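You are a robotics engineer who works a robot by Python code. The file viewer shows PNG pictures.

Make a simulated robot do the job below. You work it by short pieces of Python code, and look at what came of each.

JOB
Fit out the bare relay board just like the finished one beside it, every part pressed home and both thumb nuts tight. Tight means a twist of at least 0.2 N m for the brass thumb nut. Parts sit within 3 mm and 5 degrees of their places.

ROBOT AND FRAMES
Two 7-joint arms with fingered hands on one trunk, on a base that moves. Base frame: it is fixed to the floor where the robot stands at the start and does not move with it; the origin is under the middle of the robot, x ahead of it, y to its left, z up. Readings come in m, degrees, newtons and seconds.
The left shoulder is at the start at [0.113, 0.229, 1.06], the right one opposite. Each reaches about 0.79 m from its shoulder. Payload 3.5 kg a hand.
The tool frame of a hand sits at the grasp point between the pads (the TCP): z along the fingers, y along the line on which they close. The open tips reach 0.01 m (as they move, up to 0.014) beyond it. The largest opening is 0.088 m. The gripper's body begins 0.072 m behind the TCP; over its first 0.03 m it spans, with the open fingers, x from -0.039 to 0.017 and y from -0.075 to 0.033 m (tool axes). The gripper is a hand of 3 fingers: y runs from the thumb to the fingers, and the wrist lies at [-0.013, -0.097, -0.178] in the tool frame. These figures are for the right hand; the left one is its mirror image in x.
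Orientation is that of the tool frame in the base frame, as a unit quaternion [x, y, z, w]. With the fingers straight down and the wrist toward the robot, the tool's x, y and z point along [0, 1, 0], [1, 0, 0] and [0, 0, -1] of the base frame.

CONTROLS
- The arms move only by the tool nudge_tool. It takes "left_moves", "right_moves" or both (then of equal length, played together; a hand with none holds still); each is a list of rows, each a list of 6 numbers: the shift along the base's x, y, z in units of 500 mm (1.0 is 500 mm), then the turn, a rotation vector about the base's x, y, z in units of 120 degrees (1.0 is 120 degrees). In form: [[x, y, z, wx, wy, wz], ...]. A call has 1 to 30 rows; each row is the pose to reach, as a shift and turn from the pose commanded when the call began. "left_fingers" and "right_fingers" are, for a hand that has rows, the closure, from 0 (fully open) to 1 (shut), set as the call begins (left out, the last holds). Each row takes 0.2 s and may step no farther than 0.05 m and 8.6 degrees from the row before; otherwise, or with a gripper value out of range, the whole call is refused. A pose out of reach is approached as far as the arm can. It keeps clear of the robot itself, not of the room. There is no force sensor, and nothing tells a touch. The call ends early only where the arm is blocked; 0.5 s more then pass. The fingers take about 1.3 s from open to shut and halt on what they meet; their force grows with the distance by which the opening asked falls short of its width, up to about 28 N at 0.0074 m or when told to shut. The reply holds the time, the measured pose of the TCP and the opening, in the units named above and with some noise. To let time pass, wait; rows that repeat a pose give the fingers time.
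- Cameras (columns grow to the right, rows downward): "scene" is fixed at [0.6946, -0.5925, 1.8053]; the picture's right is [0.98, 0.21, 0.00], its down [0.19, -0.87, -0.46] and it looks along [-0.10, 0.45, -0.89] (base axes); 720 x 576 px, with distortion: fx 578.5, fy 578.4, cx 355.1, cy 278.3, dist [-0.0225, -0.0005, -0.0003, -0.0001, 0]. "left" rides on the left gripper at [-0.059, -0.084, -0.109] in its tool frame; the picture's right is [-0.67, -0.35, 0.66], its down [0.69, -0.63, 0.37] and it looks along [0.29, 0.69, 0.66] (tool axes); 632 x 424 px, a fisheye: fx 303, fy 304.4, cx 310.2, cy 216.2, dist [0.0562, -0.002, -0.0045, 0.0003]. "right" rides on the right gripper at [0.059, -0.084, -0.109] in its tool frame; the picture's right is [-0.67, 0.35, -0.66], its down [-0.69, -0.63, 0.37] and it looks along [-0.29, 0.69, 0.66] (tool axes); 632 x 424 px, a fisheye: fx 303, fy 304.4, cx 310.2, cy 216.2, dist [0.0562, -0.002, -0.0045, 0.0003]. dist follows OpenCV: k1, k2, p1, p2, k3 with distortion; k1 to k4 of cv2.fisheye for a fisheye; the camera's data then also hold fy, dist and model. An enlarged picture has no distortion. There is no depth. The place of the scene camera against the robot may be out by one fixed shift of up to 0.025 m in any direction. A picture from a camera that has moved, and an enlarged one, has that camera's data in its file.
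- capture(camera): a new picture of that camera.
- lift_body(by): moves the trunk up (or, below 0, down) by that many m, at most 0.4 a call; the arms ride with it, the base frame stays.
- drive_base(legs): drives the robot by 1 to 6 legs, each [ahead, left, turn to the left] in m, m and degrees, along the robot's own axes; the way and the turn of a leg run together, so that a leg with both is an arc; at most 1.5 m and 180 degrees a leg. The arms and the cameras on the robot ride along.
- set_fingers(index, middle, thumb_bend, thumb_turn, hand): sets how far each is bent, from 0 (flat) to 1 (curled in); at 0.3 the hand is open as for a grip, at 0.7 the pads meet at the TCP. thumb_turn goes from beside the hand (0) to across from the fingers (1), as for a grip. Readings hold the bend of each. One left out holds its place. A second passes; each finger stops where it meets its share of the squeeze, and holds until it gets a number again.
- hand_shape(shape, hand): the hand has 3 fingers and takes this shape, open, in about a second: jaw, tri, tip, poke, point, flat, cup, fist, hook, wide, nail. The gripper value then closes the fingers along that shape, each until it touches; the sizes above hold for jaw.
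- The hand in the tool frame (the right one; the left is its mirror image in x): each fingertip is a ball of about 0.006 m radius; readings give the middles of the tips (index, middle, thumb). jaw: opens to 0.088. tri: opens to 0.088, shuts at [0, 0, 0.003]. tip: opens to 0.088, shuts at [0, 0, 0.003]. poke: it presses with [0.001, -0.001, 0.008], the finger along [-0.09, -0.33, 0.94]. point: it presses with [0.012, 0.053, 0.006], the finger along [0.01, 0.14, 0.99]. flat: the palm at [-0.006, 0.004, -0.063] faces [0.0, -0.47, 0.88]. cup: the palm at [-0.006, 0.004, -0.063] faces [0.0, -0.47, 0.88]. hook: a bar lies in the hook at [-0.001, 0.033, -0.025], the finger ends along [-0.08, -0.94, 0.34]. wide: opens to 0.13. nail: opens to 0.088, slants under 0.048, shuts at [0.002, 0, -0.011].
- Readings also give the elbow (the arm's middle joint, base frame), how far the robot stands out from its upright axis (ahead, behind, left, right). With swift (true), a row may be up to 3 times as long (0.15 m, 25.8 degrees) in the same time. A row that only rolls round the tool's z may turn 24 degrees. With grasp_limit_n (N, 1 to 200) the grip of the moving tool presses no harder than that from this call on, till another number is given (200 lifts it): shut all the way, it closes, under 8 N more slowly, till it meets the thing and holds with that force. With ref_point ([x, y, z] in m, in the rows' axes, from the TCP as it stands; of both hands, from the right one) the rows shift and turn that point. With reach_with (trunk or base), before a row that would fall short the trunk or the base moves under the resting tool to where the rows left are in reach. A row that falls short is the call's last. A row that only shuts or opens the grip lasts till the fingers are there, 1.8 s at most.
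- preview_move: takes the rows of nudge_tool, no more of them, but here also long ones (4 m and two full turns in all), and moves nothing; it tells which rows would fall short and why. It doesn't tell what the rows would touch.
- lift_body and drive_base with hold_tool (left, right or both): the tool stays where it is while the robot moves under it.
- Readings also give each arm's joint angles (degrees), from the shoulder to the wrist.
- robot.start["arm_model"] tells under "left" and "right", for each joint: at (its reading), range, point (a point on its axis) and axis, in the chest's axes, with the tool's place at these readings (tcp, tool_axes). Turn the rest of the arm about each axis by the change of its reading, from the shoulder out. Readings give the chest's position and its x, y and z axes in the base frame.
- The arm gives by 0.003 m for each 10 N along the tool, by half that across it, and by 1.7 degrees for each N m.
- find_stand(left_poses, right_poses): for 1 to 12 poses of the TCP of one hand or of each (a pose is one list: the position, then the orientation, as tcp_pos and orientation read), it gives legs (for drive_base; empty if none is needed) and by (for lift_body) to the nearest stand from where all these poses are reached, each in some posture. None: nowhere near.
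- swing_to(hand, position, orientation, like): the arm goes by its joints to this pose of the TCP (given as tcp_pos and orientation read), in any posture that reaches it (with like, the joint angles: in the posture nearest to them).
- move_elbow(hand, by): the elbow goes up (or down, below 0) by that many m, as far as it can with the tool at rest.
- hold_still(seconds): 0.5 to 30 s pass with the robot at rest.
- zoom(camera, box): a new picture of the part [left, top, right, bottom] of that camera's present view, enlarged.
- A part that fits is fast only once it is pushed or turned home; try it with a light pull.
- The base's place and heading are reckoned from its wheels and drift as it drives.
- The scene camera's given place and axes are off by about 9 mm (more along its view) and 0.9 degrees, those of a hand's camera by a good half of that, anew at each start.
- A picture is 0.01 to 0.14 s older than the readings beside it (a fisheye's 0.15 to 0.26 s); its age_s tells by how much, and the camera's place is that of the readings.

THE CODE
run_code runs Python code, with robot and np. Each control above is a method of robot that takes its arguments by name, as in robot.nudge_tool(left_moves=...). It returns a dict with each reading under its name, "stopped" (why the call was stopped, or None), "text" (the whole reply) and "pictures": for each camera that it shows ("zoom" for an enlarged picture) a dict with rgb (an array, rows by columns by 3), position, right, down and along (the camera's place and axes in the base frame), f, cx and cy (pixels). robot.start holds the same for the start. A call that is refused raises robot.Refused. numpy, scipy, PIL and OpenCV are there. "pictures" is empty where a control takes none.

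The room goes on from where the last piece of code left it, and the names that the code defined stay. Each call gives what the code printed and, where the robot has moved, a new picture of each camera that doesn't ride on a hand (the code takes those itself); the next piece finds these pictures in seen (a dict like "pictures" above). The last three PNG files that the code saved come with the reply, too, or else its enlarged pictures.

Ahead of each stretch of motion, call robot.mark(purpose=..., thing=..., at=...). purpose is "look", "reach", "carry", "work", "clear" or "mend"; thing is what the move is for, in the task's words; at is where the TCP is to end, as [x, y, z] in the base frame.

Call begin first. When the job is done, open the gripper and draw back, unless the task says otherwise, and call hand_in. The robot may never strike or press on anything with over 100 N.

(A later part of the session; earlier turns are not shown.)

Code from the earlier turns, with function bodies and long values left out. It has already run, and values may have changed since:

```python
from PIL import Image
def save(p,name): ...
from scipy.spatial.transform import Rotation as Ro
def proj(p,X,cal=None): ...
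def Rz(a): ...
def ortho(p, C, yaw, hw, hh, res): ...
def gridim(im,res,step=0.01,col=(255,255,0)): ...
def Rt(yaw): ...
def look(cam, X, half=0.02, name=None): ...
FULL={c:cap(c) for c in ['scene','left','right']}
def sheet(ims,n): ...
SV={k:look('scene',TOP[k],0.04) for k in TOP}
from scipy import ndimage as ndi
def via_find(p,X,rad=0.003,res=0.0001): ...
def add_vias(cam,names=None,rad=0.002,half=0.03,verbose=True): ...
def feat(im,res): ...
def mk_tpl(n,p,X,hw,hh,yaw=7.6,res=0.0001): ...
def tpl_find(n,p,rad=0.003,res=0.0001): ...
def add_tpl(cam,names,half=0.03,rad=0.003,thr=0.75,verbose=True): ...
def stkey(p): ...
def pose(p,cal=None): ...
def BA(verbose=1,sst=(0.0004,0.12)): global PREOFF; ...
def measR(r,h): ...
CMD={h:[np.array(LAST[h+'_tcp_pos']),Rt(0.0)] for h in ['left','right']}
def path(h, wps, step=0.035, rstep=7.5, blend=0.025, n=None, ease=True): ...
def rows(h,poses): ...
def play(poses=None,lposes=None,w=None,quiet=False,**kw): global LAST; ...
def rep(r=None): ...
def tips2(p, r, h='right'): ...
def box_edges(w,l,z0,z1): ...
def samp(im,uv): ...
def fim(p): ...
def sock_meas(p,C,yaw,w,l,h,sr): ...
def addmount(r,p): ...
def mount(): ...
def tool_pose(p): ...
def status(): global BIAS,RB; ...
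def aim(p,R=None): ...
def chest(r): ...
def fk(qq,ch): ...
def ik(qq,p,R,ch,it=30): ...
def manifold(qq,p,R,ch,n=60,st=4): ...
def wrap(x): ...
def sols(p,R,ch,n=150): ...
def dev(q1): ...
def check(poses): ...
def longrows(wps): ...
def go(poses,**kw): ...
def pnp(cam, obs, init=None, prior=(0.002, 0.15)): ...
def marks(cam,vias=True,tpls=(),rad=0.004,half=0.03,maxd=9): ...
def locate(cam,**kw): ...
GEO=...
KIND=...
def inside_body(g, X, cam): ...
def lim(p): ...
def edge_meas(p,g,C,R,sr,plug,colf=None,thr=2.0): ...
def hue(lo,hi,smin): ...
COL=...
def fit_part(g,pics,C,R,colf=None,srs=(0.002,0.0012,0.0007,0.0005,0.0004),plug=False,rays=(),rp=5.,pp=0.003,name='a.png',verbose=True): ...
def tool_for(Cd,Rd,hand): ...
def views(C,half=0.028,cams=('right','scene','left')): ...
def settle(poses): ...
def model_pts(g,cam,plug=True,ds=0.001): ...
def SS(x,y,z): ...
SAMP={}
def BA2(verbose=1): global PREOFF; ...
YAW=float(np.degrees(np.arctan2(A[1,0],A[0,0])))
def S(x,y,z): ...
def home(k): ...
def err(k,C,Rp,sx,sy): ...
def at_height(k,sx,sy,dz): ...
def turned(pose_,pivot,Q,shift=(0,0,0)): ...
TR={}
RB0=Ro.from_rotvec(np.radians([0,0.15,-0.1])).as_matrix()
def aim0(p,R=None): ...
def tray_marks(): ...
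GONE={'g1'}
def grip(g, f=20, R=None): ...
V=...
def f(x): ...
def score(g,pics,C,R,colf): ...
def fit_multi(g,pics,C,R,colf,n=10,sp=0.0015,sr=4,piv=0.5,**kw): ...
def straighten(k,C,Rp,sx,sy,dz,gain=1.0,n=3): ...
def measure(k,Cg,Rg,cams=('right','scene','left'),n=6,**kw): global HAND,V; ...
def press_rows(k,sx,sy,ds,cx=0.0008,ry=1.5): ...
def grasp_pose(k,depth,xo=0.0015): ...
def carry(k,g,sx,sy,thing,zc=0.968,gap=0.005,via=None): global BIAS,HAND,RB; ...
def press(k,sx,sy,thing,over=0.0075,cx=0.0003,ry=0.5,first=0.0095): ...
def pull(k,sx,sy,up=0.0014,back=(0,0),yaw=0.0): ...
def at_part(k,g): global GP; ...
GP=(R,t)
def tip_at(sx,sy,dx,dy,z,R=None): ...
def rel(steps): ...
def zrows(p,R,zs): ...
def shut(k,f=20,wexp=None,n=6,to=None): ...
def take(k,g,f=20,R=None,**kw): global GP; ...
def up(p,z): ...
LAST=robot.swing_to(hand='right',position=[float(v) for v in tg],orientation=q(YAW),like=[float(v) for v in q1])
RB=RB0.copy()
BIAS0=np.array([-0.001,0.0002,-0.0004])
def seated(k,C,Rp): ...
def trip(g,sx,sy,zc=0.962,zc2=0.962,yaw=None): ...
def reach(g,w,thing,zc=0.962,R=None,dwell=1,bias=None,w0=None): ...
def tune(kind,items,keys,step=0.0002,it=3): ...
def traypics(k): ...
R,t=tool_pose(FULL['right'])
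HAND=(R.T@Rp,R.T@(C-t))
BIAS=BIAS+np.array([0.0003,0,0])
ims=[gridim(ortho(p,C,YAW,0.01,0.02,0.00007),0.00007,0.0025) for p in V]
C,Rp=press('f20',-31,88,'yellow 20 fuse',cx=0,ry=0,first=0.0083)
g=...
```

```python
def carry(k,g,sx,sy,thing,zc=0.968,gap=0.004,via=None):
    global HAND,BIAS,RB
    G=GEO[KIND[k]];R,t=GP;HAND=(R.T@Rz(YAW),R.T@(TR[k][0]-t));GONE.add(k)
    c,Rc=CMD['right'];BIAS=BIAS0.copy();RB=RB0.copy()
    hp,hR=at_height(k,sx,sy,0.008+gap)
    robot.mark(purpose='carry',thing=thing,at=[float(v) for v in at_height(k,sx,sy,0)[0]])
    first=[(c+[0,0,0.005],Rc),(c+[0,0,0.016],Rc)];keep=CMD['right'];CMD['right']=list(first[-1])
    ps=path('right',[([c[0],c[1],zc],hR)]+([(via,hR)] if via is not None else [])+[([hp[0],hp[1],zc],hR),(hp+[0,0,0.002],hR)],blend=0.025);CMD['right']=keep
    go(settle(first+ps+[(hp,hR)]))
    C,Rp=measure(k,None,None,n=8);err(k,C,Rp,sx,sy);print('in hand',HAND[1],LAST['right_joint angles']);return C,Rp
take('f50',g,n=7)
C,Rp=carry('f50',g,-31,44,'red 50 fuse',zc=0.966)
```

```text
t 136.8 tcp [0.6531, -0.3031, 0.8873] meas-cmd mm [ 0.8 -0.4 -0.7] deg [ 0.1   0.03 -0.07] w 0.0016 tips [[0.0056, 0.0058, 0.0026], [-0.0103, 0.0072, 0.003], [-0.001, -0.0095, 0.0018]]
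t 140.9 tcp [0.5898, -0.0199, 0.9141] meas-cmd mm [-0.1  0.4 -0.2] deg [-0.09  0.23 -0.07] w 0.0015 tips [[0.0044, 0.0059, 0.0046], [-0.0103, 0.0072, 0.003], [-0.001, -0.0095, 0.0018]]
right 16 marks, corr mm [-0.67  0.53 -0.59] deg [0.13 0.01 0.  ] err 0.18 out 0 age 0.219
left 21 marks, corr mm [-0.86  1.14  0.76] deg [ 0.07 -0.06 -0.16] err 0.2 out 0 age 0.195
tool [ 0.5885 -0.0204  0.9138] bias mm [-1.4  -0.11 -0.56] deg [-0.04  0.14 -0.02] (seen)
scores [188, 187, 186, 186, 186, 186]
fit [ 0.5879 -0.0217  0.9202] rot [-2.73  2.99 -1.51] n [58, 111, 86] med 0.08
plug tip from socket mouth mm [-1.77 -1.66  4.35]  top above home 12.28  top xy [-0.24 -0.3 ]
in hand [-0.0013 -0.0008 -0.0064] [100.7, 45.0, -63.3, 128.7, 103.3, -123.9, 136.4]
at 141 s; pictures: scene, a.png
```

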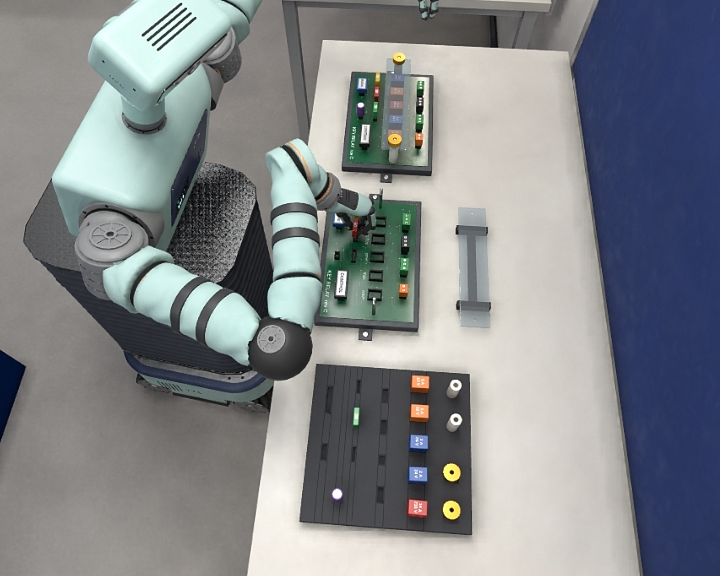

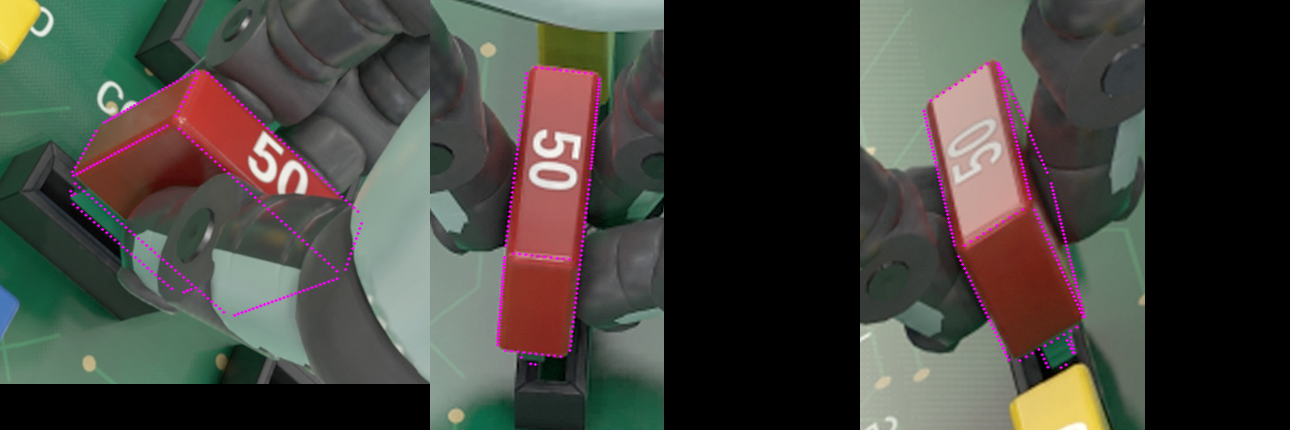

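```python
def to_mouth(k,sx,sy):
    go(settle([at_height(k,sx,sy,d) for d in(0.0102,0.0082)]))
    C,Rp=measure(k,None,None,n=8,name='b.png');e=err(k,C,Rp,sx,sy);rv=np.degrees(Ro.from_matrix(Rz(-YAW)@Rp).as_rotvec())
    return np.hypot(e[0],e[1])<0.0018 and np.abs(rv).max()<3
if to_mouth('f50',-31,44):
    C,Rp=press('f50',-31,44,'red 50 fuse',cx=0,ry=0,first=0.0083)
```

```text
t 141.8 tcp [0.5918, -0.0189, 0.9105] meas-cmd mm [1.4 0.7 0.1] deg [ 0.02  0.04 -0.11] w 0.0015 tips [[0.0044, 0.0059, 0.0046], [-0.0103, 0.0072, 0.003], [-0.001, -0.0095, 0.0018]]
right 15 marks, corr mm [-0.48  0.24 -0.86] deg [ 0.13 -0.2  -0.06] err 0.28 out 0 age 0.217
left 20 marks, corr mm [-0.57  0.28  0.86] deg [ 0.11 -0.05 -0.18] err 0.15 out 0 age 0.193
tool [ 0.5897 -0.0204  0.9102] bias mm [-0.7  -0.79 -0.14] deg [ 0.12  0.04 -0.15] (seen)
scores [170, 169, 168, 168, 167, 166]
fit [ 0.5887 -0.0214  0.917 ] rot [-1.47  1.54 -0.32] n [50, 111, 65] med 0.103
plug tip from socket mouth mm [-0.16 -0.84  1.13]  top above home 9.11  top xy [ 0.63 -0.1 ]
t 143.7 tcp [0.5892, -0.02, 0.9006] meas-cmd mm [-0.7 -0.7  6.8] deg [ 0.09 -0.13  0.13] w 0.0023 tips [[0.0044, 0.0059, 0.0046], [-0.0107, 0.007, 0.0034], [-0.0007, -0.0089, 0.0029]]
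right 13 marks, corr mm [ 0.23  1.26 -1.53] deg [ 0.06 -0.05  0.03] err 0.18 out 0 age 0.213
left 20 marks, corr mm [-0.51  0.99  0.84] deg [ 0.07 -0.01 -0.15] err 0.18 out 0 age 0.189
tool [ 0.5889 -0.0195  0.8996] bias mm [-0.93 -0.19  5.82] deg [ 0.03 -0.16  0.05] (seen)
scores [162, 162, 156, 156, 156, 64]
fit [ 0.5877 -0.0214  0.9074] rot [-0.22 -0.71  0.51] n [44, 79, 79] med 0.06
plug tip from socket mouth mm [-0.04 -0.04 -8.53]  top above home -0.53  top xy [-0.4   0.06]
in hand [-0.001  -0.0009 -0.008 ]
at 144 s; pictures: scene, b.png, a.png
```

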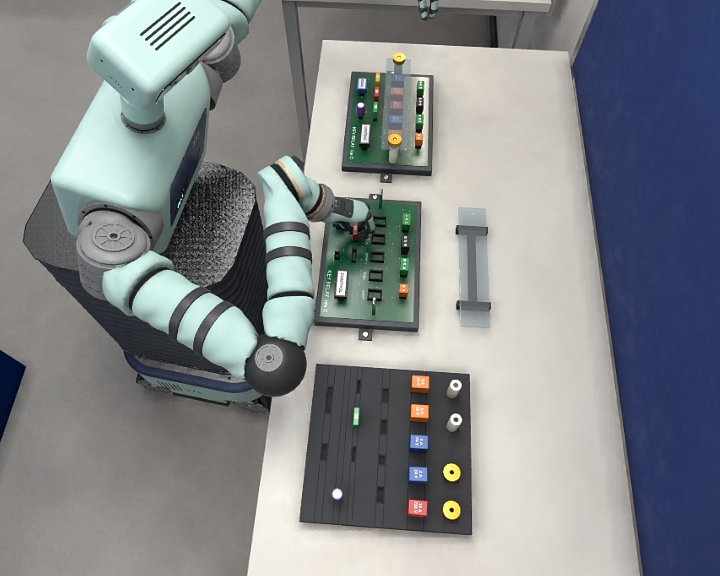

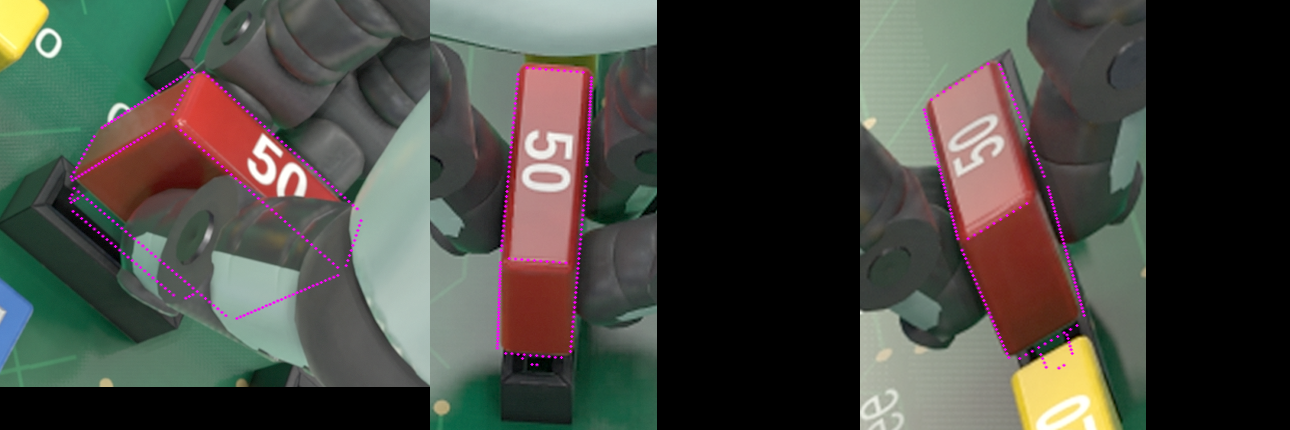

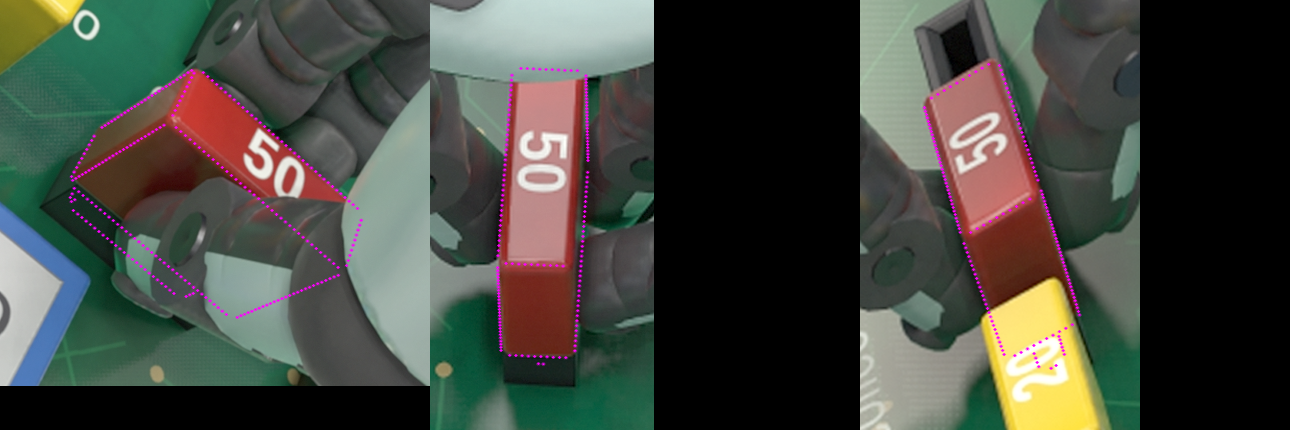

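```python
TRAYB=np.array([-0.001,-0.0016,0.0])
if pull('f50',-31,44):
    g=grasp_pose('f30',0.006,xo=0.0012)-Rt(YAW)@np.array([0,0.0008,0]);print(trip(g,-31,0))
    reach(g,0.018,'green 30 fuse');at_part('f30',g);print(LAST['right_joint angles'],LAST['right_elbow'])
```

```text
t 144.6 tcp [0.5894, -0.0192, 0.9016] meas-cmd mm [-0.5  0.1 -0.3] deg [-0.26  0.17  0.13] w 0.0021 tips [[0.0044, 0.0059, 0.0046], [-0.0107, 0.007, 0.0034], [-0.0007, -0.0089, 0.0029]]
right 13 marks, corr mm [ 0.13 -0.38 -1.69] deg [ 0.03  0.06 -0.01] err 0.21 out 0 age 0.211
left 21 marks, corr mm [0.17 1.11 0.3 ] deg [ 0.07  0.05 -0.14] err 0.2 out 0 age 0.187
tool [ 0.5891 -0.0194  0.9009] bias mm [-0.75 -0.05 -1.05] deg [-0.11  0.24  0.07] (seen)
scores [163, 162, 157]
fit [ 0.5878 -0.0213  0.9078] rot [-1.45 -0.75  0.42] n [40, 80, 80] med 0.07
plug tip from socket mouth mm [ 0.11 -0.66 -8.11]  top above home -0.12  top xy [-0.27  0.08]
HOLDS
every row is in reach
t 149.9 tcp [0.6589, -0.359, 0.8866] meas-cmd mm [-0.4 -1.7 -1.3] deg [-0.    0.15  0.25] w 0.0197 tips [[0.005, 0.0152, 0.0029], [-0.0099, 0.0153, 0.0036], [0.0004, -0.0159, 0.0022]]
right 4 marks, corr mm [-1.34 -1.18 -0.11] deg [ 0.06 -0.11 -0.04] err 0.27 out 0 age 0.233
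tool [ 0.6577 -0.359   0.8873] bias mm [-1.63 -1.73 -0.58] deg [-0.05  0.06  0.21] (seen)
tool - goal, board axes mm [-0.64 -0.05 -0.58]
[33.5, 91.3, -8.9, 117.5, 95.6, -74.6, 54.1] [0.3181, -0.5319, 1.0373]
at 150 s; pictures: scene, b.png, a.png
```

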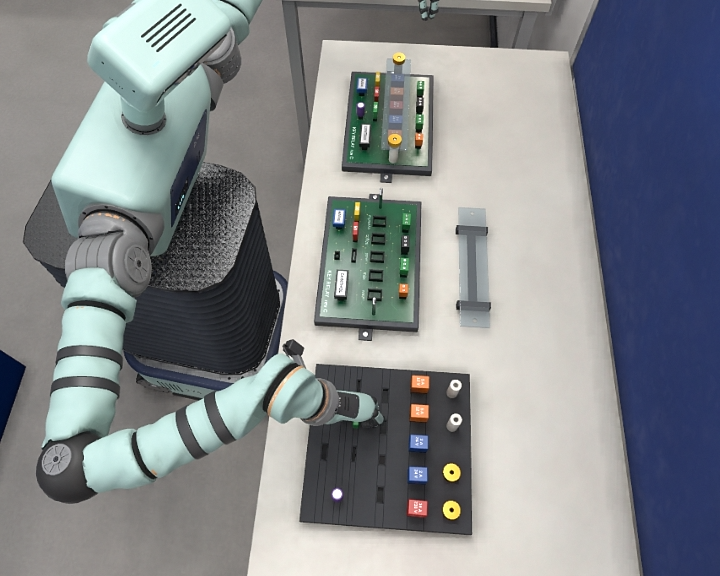

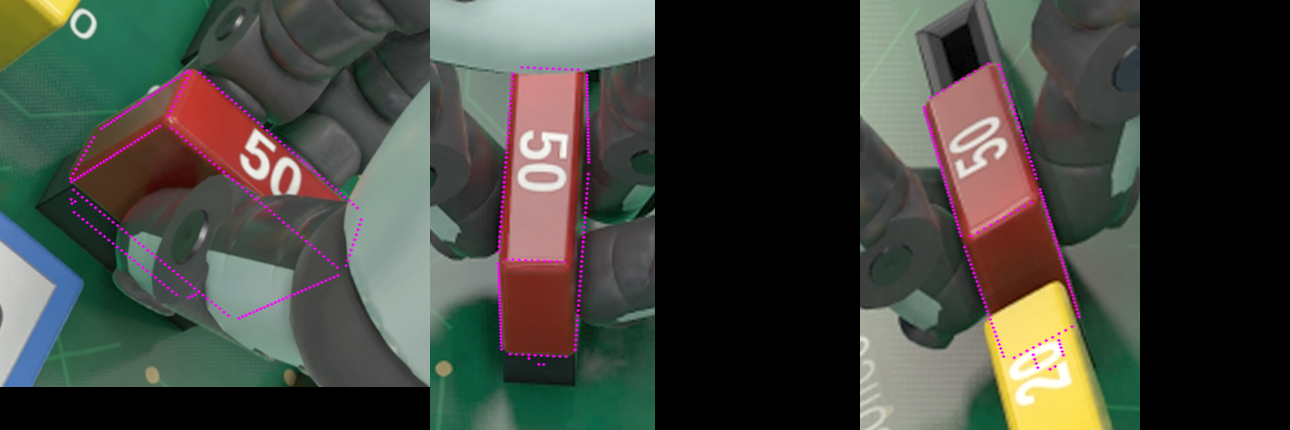

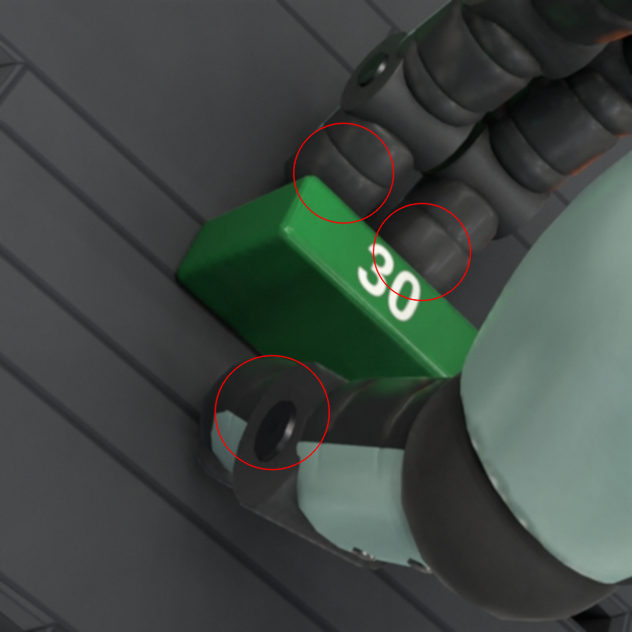

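```python
take('f30',g,n=7)
C,Rp=carry('f30',g,-31,0,'green 30 fuse',zc=0.966)
```

```text
t 151.6 tcp [0.6603, -0.3583, 0.8873] meas-cmd mm [ 0.3 -1.1 -1.1] deg [-0.05  0.06 -0.01] w 0.0045 tips [[0.0104, 0.0066, 0.0027], [-0.0098, 0.0071, 0.0035], [-0.0001, -0.0094, 0.0014]]
t 155.7 tcp [0.5958, -0.0655, 0.9145] meas-cmd mm [ 0.5 -1.4  0.2] deg [-0.16  0.14 -0.32] w 0.0035 tips [[0.0021, 0.0069, 0.0032], [-0.0089, 0.0069, 0.0027], [-0.0001, -0.0094, 0.0014]]
right 15 marks, corr mm [-0.73  0.05 -1.27] deg [-0.   -0.02 -0.08] err 0.29 out 0 age 0.221
left 25 marks, corr mm [-0.62  0.97  0.85] deg [ 0.09 -0.06 -0.17] err 0.19 out 0 age 0.164
tool [ 0.595  -0.065   0.9145] bias mm [-0.23 -0.94  0.18] deg [-0.06  0.2  -0.27] (seen)
scores [225, 224, 165, 165, 153, 126]
fit [ 0.594  -0.0665  0.9209] rot [-0.29  2.81 -9.14] n [69, 131, 103] med 0.077
plug tip from socket mouth mm [-1.28 -1.45  5.06]  top above home 13.02  top xy [ 0.15 -1.42]
in hand [-0.0014 -0.0012 -0.0064] [94.9, 53.0, -57.9, 132.8, 103.0, -122.8, 130.3]
at 156 s; pictures: scene, a.png
```

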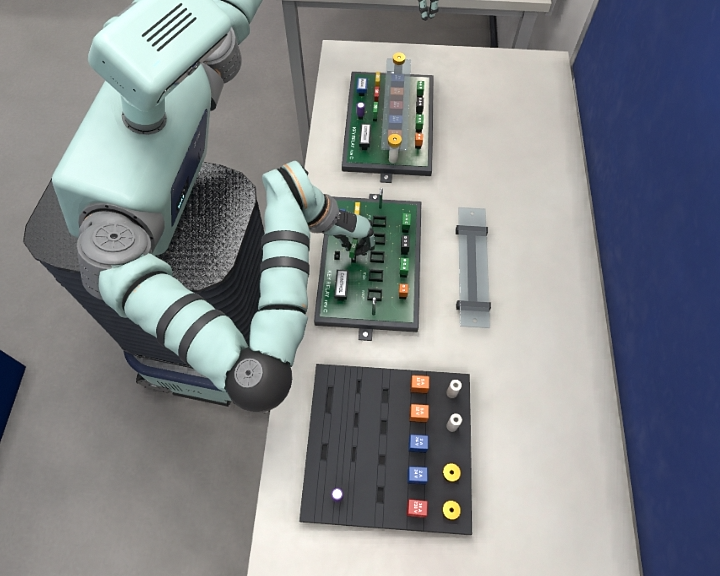

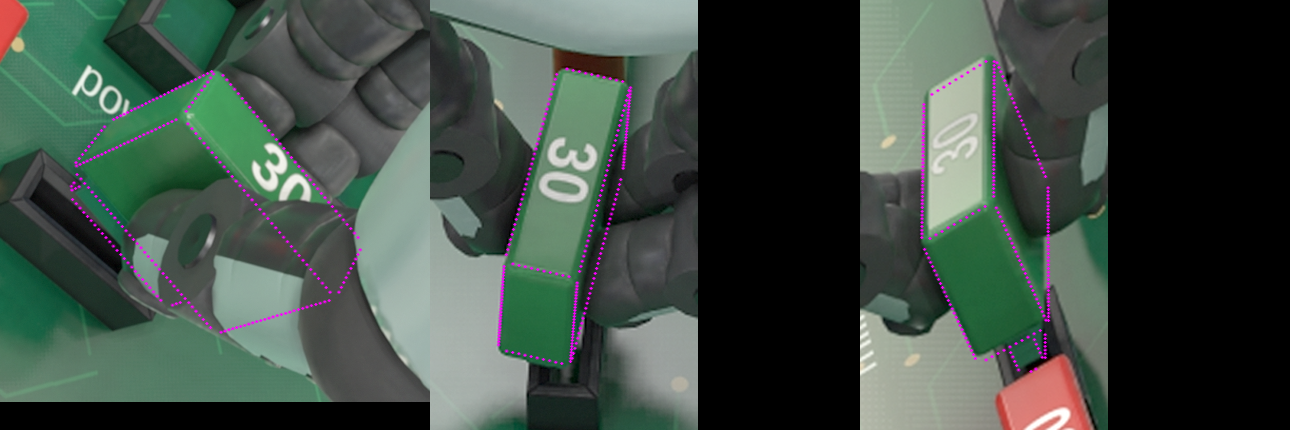

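```python
go(settle(path('right',[at_height('f30',-31,0,0.0102)],rstep=5,ease=False)+[at_height('f30',-31,0,0.0083)]))
C,Rp=measure('f30',None,None,n=8,name='b.png');e=err('f30',C,Rp,-31,0);rv=np.degrees(Ro.from_matrix(Rz(-YAW)@Rp).as_rotvec())
if np.hypot(e[0],e[1])<0.0018 and np.abs(rv).max()<3:
    C,Rp=press('f30',-31,0,'green 30 fuse',cx=0,ry=0,first=0.0083)
```

```text
t 156.8 tcp [0.5955, -0.0625, 0.909] meas-cmd mm [ 0.5 -0.1 -0.7] deg [-0.29 -0.02 -0.08] w 0.0035 tips [[0.0021, 0.0069, 0.0032], [-0.0089, 0.0069, 0.0027], [-0.0001, -0.0094, 0.0014]]
right 16 marks, corr mm [-0.01  0.08 -0.09] deg [-0.01 -0.   -0.04] err 0.24 out 0 age 0.219
left 23 marks, corr mm [-0.73  1.09  0.6 ] deg [ 0.06 -0.04 -0.15] err 0.19 out 0 age 0.195
tool [ 0.5943 -0.0629  0.9095] bias mm [-0.64 -0.51 -0.21] deg [-0.28  0.19 -0.06] (seen)
scores [215, 215, 215, 212, 209, 207]
fit [ 0.5936 -0.0647  0.9156] rot [-2.44 -0.18  0.79] n [68, 111, 95] med 0.074
plug tip from socket mouth mm [ 0.05 -0.75 -0.29]  top above home 7.68  top xy [-0.05  0.49]
t 159.1 tcp [0.5949, -0.0627, 0.8992] meas-cmd mm [-0.2 -0.   4.6] deg [ 0.13 -0.02  0.04] w 0.0047 tips [[0.0044, 0.0065, 0.0041], [-0.0091, 0.0067, 0.0028], [0.0, -0.0078, 0.0015]]
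right 14 marks, corr mm [-0.6   1.11 -1.19] deg [-0.07  0.04  0.14] err 0.23 out 0 age 0.231
left 23 marks, corr mm [-0.76  1.14  1.03] deg [ 0.11 -0.03 -0.13] err 0.25 out 0 age 0.174
tool [ 0.5939 -0.0627  0.8992] bias mm [-1.15 -0.03  4.67] deg [-0.01 -0.07  0.17] (seen)
scores [204, 203, 202, 200, 178, 69]
fit [ 0.5936 -0.0649  0.9076] rot [0.46 0.09 2.69] n [75, 93, 88] med 0.068
plug tip from socket mouth mm [-0.18  0.45 -8.36]  top above home -0.36  top xy [-0.13  0.21]
in hand [-0.0017 -0.0005 -0.0085]
at 159 s; pictures: scene, b.png, a.png
```

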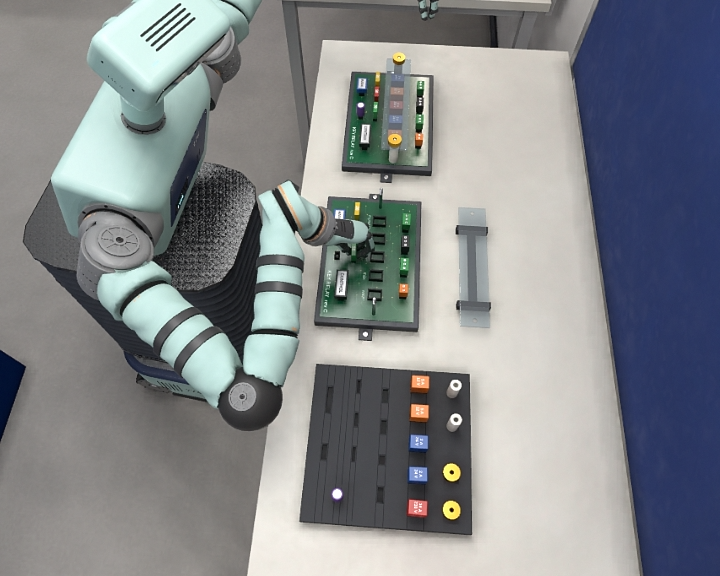

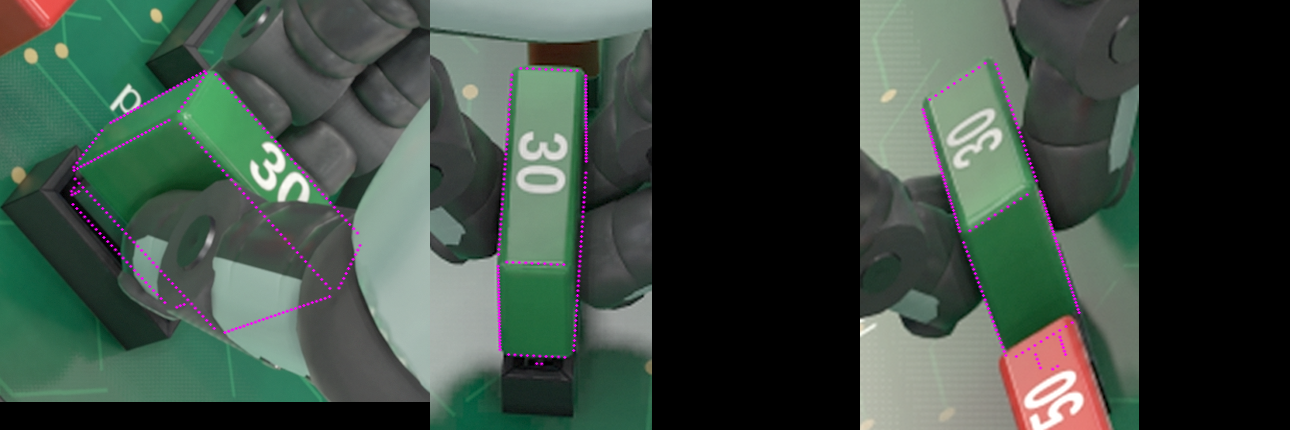

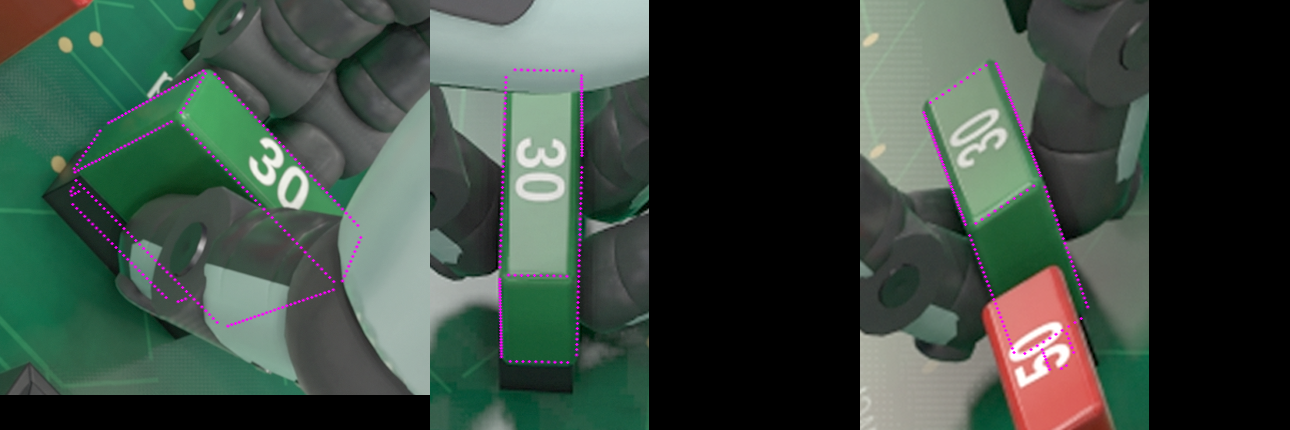

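```python
TRAYB=np.array([-0.0017,-0.0018,0.0005])
if pull('f30',-31,0,yaw=-2):
    g=grasp_pose('cap',0.005,xo=0.002);print(trip(g,-62,-2))
    reach(g,0.028,'purple capacitor',w0=0.017);at_part('cap',g);print(LAST['right_joint angles'],LAST['right_elbow'])
    CAP0=look('right',TR['cap'][0],0.014,'c')
```

```text
t 160.2 tcp [0.5963, -0.0628, 0.9] meas-cmd mm [ 1.2 -0.1 -1.5] deg [-0.06 -0.08 -0.01] w 0.0041 tips [[0.0041, 0.0083, 0.003], [-0.0104, 0.0073, 0.0038], [-0.0012, -0.0084, 0.0012]]
right 15 marks, corr mm [ 0.44  0.29 -1.22] deg [ 0.04 -0.02  0.02] err 0.17 out 0 age 0.212
left 23 marks, corr mm [-0.57  0.85  0.61] deg [ 0.06 -0.02 -0.15] err 0.2 out 0 age 0.188
tool [ 0.5939 -0.0627  0.9005] bias mm [-1.22 -0.04 -1.05] deg [-0.11 -0.03 -0.04] (seen)
scores [216, 216, 215]
fit [ 0.594  -0.0648  0.9073] rot [-0.99  1.05  2.02] n [68, 101, 88] med 0.057
plug tip from socket mouth mm [-0.21 -0.17 -8.61]  top above home -0.62  top xy [0.32 0.34]
HOLDS
every row is in reach
t 167.1 tcp [0.6557, -0.4793, 0.8934] meas-cmd mm [-0.7 -0.9  0.1] deg [0.25 0.08 0.25] w 0.0263 tips [[0.0045, 0.0195, 0.0026], [-0.008, 0.0204, 0.0029], [-0.0009, -0.0207, 0.0029]]
right 5 marks, corr mm [ 1.06 -1.13 -0.01] deg [ 0.01  0.06 -0.09] err 0.59 out 0 age 0.215
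tool [ 0.6549 -0.4803  0.8937] bias mm [-1.48 -1.9   0.37] deg [ 0.04  0.25 -0.07] (seen)
tool - goal, board axes mm [ 0.2  -0.13 -0.13]
[16.5, 81.2, 17.9, 100.5, 104.7, -84.7, 29.7] [0.2863, -0.5335, 0.9862]
at 167 s; pictures: scene, b.png, a.png, c.png
```

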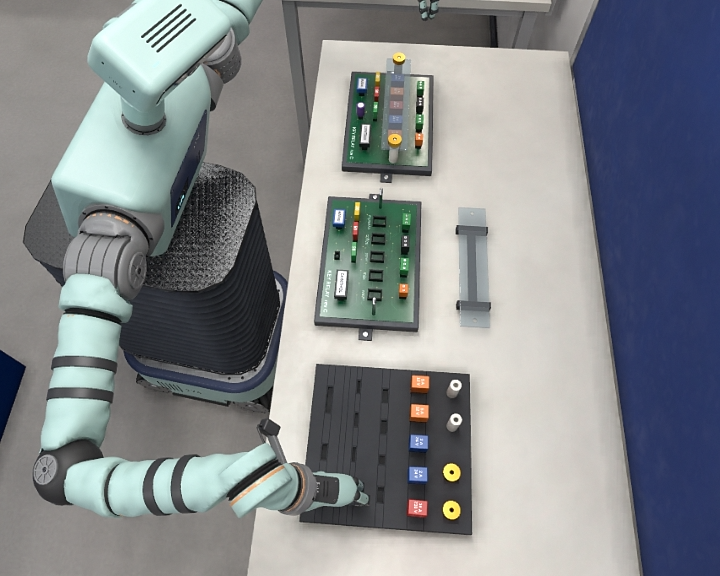

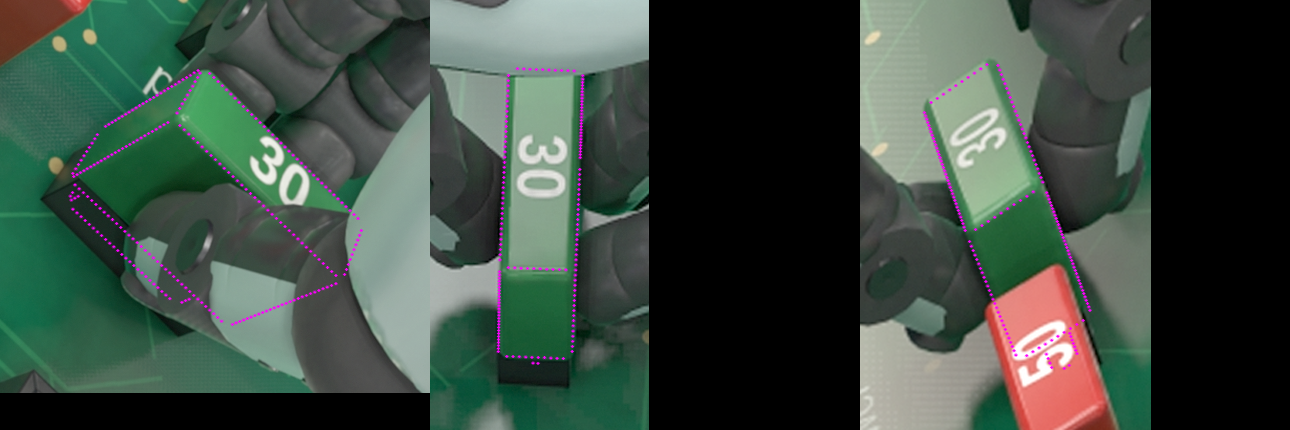

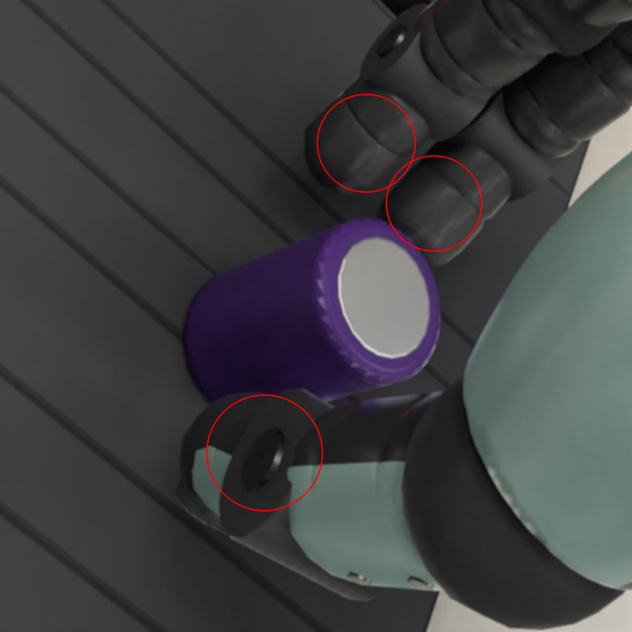

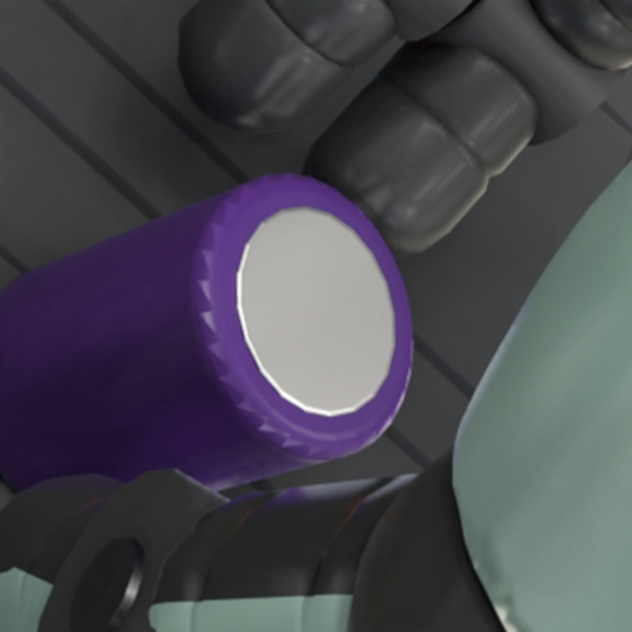

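```python
def upright(Rp):
    z=Rp[:,2];ax=np.cross([0,0,1],z);s=np.linalg.norm(ax)
    return Ro.from_rotvec(ax/(s+1e-12)*np.arcsin(s)).as_matrix()@Rz(YAW)
def poly_phase(p,C,Rp,r0=0.0065,N=16,dz=0.0003,sign=-1,dr=0.0011):
    Q=upright(Rp);th=np.radians(np.arange(0,360,1.5));rr=np.arange(r0-dr,r0+dr,0.00002)
    X=C+(np.stack([np.cos(th)[:,None]*rr,np.sin(th)[:,None]*rr,np.full((len(th),len(rr)),dz)],-1).reshape(-1,3))@Q.T
    v=samp(fim(p),proj(p,X)).reshape(len(th),len(rr),3)[...,1]
    gr=sign*ndi.gaussian_filter1d(v,4,axis=1,order=1,mode='nearest');j=gr.argmax(1);r=rr[j]*1e3;w=gr.max(1);ok=w>0.4*np.median(w)
    A=np.stack([np.ones_like(th)]+[f(k*th) for k in(1,2,3,N) for f in(np.cos,np.sin)],1)
    for it in range(4):
        x=np.linalg.lstsq(A[ok],r[ok],rcond=None)[0];res=r-A@x;ok=ok&(abs(res)<max(0.05,2.5*np.median(abs(res[ok]))*1.5))
    return round(np.degrees(np.arctan2(x[-1],x[-2]))/N,2),round(np.hypot(x[-1],x[-2]),3),round(x[0],2),int(ok.sum())
c_,r_=fit_part(GEO['cap'],[CAP0],TR['cap'][0],Rz(YAW),COL['cap'],name=None,rp=0.5)
print('tray',poly_phase(CAP0,c_,r_),poly_phase(SV['cap'],*TR['cap']))
pl=look('left',SAMP['CAP'],0.014);c_,r_=fit_part(GEO['cap'],[pl],SAMP['CAP'],Rz(YAW),COL['cap'],name=None,rp=0.5);print('sample',poly_phase(pl,c_,r_))
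take('cap',g,f=10,n=8)
locate('right',tpls=[n for n in tray_marks() if n!='t_cap'],maxd=0.3);R,t=status()
p=look('right',TR['cap'][0]-[0,0,0.008],0.022,'a');c_,r_=fit_multi(GEO['cap'],[p],TR['cap'][0],Rz(YAW),COL['cap'],name='b.png',n=4);print(R.T@(c_-t),poly_phase(look('right',c_,0.014),c_,r_))
```

```text
fit [ 0.6528 -0.4819  0.8997] rot [ 0.35  0.79 -0.  ] n [113] med 0.029
tray (np.float64(3.92), np.float64(0.004), np.float64(6.6), 239) (np.float64(1.27), np.float64(0.001), np.float64(6.44), 240)
fit [0.5392 0.2721 0.9094] rot [0.86 0.21 0.  ] n [90] med 0.086
sample (np.float64(7.07), np.float64(0.002), np.float64(6.48), 240)
t 168.8 tcp [0.6553, -0.4793, 0.8931] meas-cmd mm [-0.9 -1.  -0.3] deg [0.29 0.18 0.28] w 0.0114 tips [[0.0047, 0.0108, 0.0032], [-0.0097, 0.0128, 0.0024], [0.0002, -0.0104, 0.0024]]
right 4 marks, corr mm [-0.15 -0.79  0.17] deg [ 0.02  0.   -0.17] err 1.03 out 0 age 0.228
tool [ 0.6533 -0.4801  0.8936] bias mm [-2.82 -1.85  0.14] deg [ 0.11  0.33 -0.13] (seen)
scores [33, 32, 23, 17]
fit [ 0.6475 -0.4776  0.9089] rot [ -3.79  -1.64 -11.51] n [52] med 0.029
[ 0.0033 -0.0054 -0.0153] (np.float64(-0.58), np.float64(0.006), np.float64(6.22), 146)
at 169 s; pictures: scene, a.png, b.png
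```

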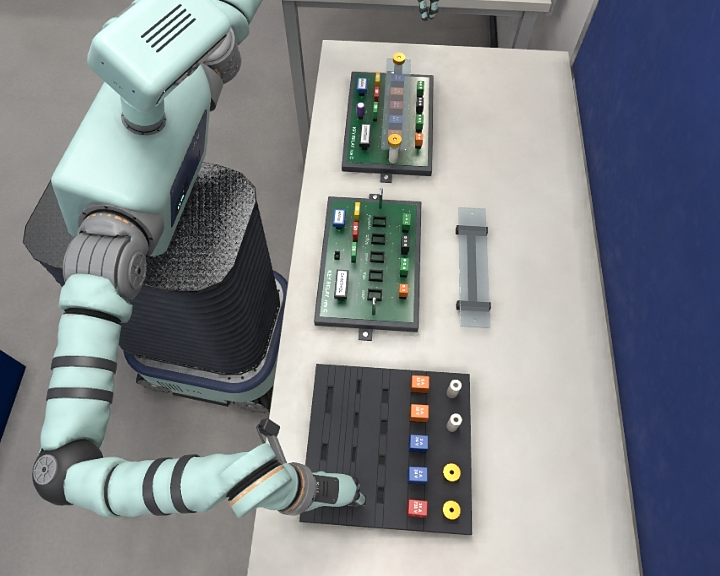

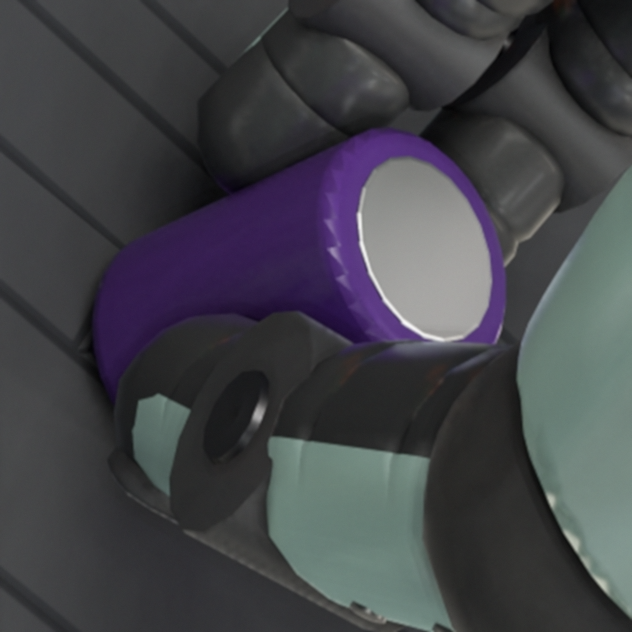

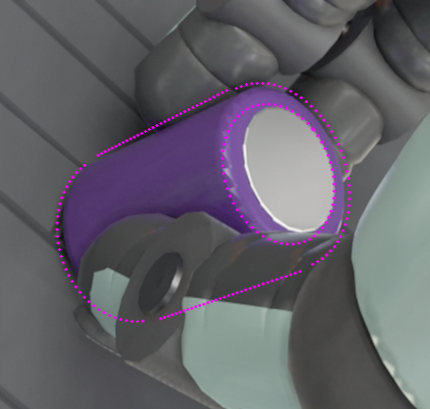

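```python
c0,r0=fit_part(GEO['cap'],[CAP0],TR['cap'][0],Rz(YAW),COL['cap'],name=None,rp=0.5)
print([(N,)+tuple(float(v) for v in poly_phase(CAP0,c0,r0,N=N)[:2]) for N in range(12,33,2)])
bestl=[]
for rx,ry in[(0,0),(5,0),(-5,0),(0,5),(5,5),(-5,5),(0,9),(0,-5)]:
    Rr=Rz(YAW)@Ro.from_rotvec(np.radians([rx,ry,0])).as_matrix();Cc=TR['cap'][0]-[0,0,0.026]+Rr@[0,0,0.026]
    c_,r_=fit_part(GEO['cap'],[p],Cc,Rr,COL['cap'],name=None,verbose=False,pp=0.002);bestl.append((score(GEO['cap'],[p],c_,r_,COL['cap']),c_,r_))
bestl.sort(key=lambda a:-a[0]);print([int(b[0]) for b in bestl])
c_,r_=fit_part(GEO['cap'],[p],bestl[0][1],bestl[0][2],COL['cap'],name='b.png',srs=(0.0006,0.0004));print(R.T@(c_-t),Rz(-YAW)@(c_-TR['cap'][0]))
```

```text
fit [ 0.6528 -0.4819  0.8997] rot [ 0.35  0.79 -0.  ] n [113] med 0.029
[(12, -7.21, 0.0), (14, 9.39, 0.002), (16, 3.92, 0.004), (18, -4.82, 0.003), (20, 0.29, 0.028), (22, -2.06, 0.005), (24, -3.75, 0.002), (26, 5.09, 0.001), (28, 0.02, 0.0), (30, -2.67, 0.001), (32, -1.48, 0.001)]
[100, 98, 75, 68, 67, 65, 65, 49]
fit [ 0.6566 -0.4828  0.8999] rot [1.49 5.91 0.04] n [106] med 0.029
[-0.0031  0.0029 -0.0064] [ 0.003  -0.0008  0.0011]
at 169 s; pictures: b.png
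```

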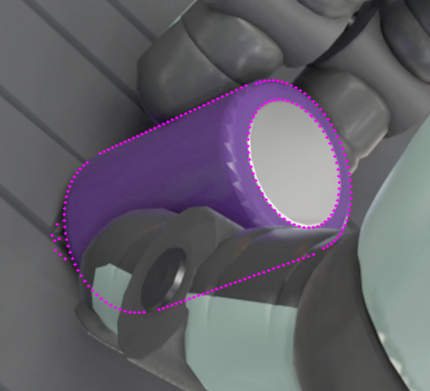

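```python
print('yaw in grip',poly_phase(look('right',c_,0.014),c_,r_,N=20),'sample',poly_phase(pl,*fit_part(GEO['cap'],[pl],SAMP['CAP'],Rz(YAW),COL['cap'],name=None,rp=0.5),N=20))
def carry2(k,sx,sy,thing,first,zc=0.968,gap=0.004,via=None,d0=0.008):
    global BIAS,RB
    GONE.add(k);BIAS=BIAS0.copy();RB=RB0.copy()
    hp,hR=at_height(k,sx,sy,d0+gap)
    robot.mark(purpose='carry',thing=thing,at=[float(v) for v in at_height(k,sx,sy,0)[0]])
    keep=CMD['right'];CMD['right']=list(first[-1]);c=first[-1][0]
    ps=path('right',[([c[0],c[1],zc],hR)]+([(via,hR)] if via is not None else [])+[([hp[0],hp[1],zc],hR),(hp+[0,0,0.002],hR)],blend=0.025);CMD['right']=keep
    go(settle(first+ps+[(hp,hR)]))
cc=c_-[0,0,0.0011];HAND=(R.T@upright(r_),R.T@(cc-t))
cm=tuple(CMD['right']);piv=TR['cap'][0]-[0,0,0.028]-BIAS;Q=Rz(YAW)@upright(r_).T
first=[turned(cm,piv,Ro.from_rotvec(Ro.from_matrix(Q).as_rotvec()*0.6).as_matrix(),(0,0,0.001)),turned(cm,piv,Q,(0,0,0.005)),turned(cm,piv,Q,(0,0,0.016))]
carry2('cap',-62,-2,'purple capacitor',first,zc=0.968)
C,Rp=measure('cap',None,None,n=10);err('cap',C,Rp,-62,-2);print(HAND[1],LAST['right_joint angles'])
def capyaw(C,Rp):
    return [(c,)+tuple(float(v) for v in poly_phase(look(c,C,0.013),C,Rp,N=20)) for c in('right','scene','left')]
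print(capyaw(C,Rp));save(V[2],'b.png');save(V[1],'c.png')
```

```text
fit [0.5392 0.2721 0.9094] rot [0.86 0.21 0.  ] n [90] med 0.086
yaw in grip (np.float64(1.23), np.float64(0.029), np.float64(6.62), 237) sample (np.float64(-0.03), np.float64(0.029), np.float64(6.48), 238)
t 174.6 tcp [0.5611, -0.0677, 0.919] meas-cmd mm [-0.4  1.  -0.7] deg [0.13 0.15 0.  ] w 0.0112 tips [[0.0047, 0.0108, 0.0032], [-0.009, 0.0117, 0.0036], [0.0013, -0.0104, 0.0011]]
right 13 marks, corr mm [-1.21 -0.36 -0.23] deg [-0.01 -0.03 -0.06] err 0.17 out 0 age 0.212
left 24 marks, corr mm [-1.01  1.47  1.18] deg [-0.08  0.05 -0.08] err 0.17 out 0 age 0.189
tool [ 0.56   -0.068   0.9193] bias mm [-1.48  0.74 -0.39] deg [0.12 0.21 0.03] (seen)
scores [203, 202, 202, 202, 202, 201]
fit [ 0.5613 -0.0709  0.9268] rot [  1.22  -2.04 -14.5 ] n [92, 95, 79] med 0.071
plug tip from socket mouth mm [-0.56  1.02  5.88]  top above home 13.85  top xy [-1.85  0.46]
[-0.0032  0.0016 -0.0072] [101.1, 54.0, -63.6, 142.9, 103.7, -127.2, 143.7]
[('right', 4.3, 0.017, 6.35, 210.0), ('scene', 1.08, 0.027, 6.38, 229.0), ('left', 0.89, 0.024, 6.51, 222.0)]
at 175 s; pictures: scene, a.png, b.png, c.png
```

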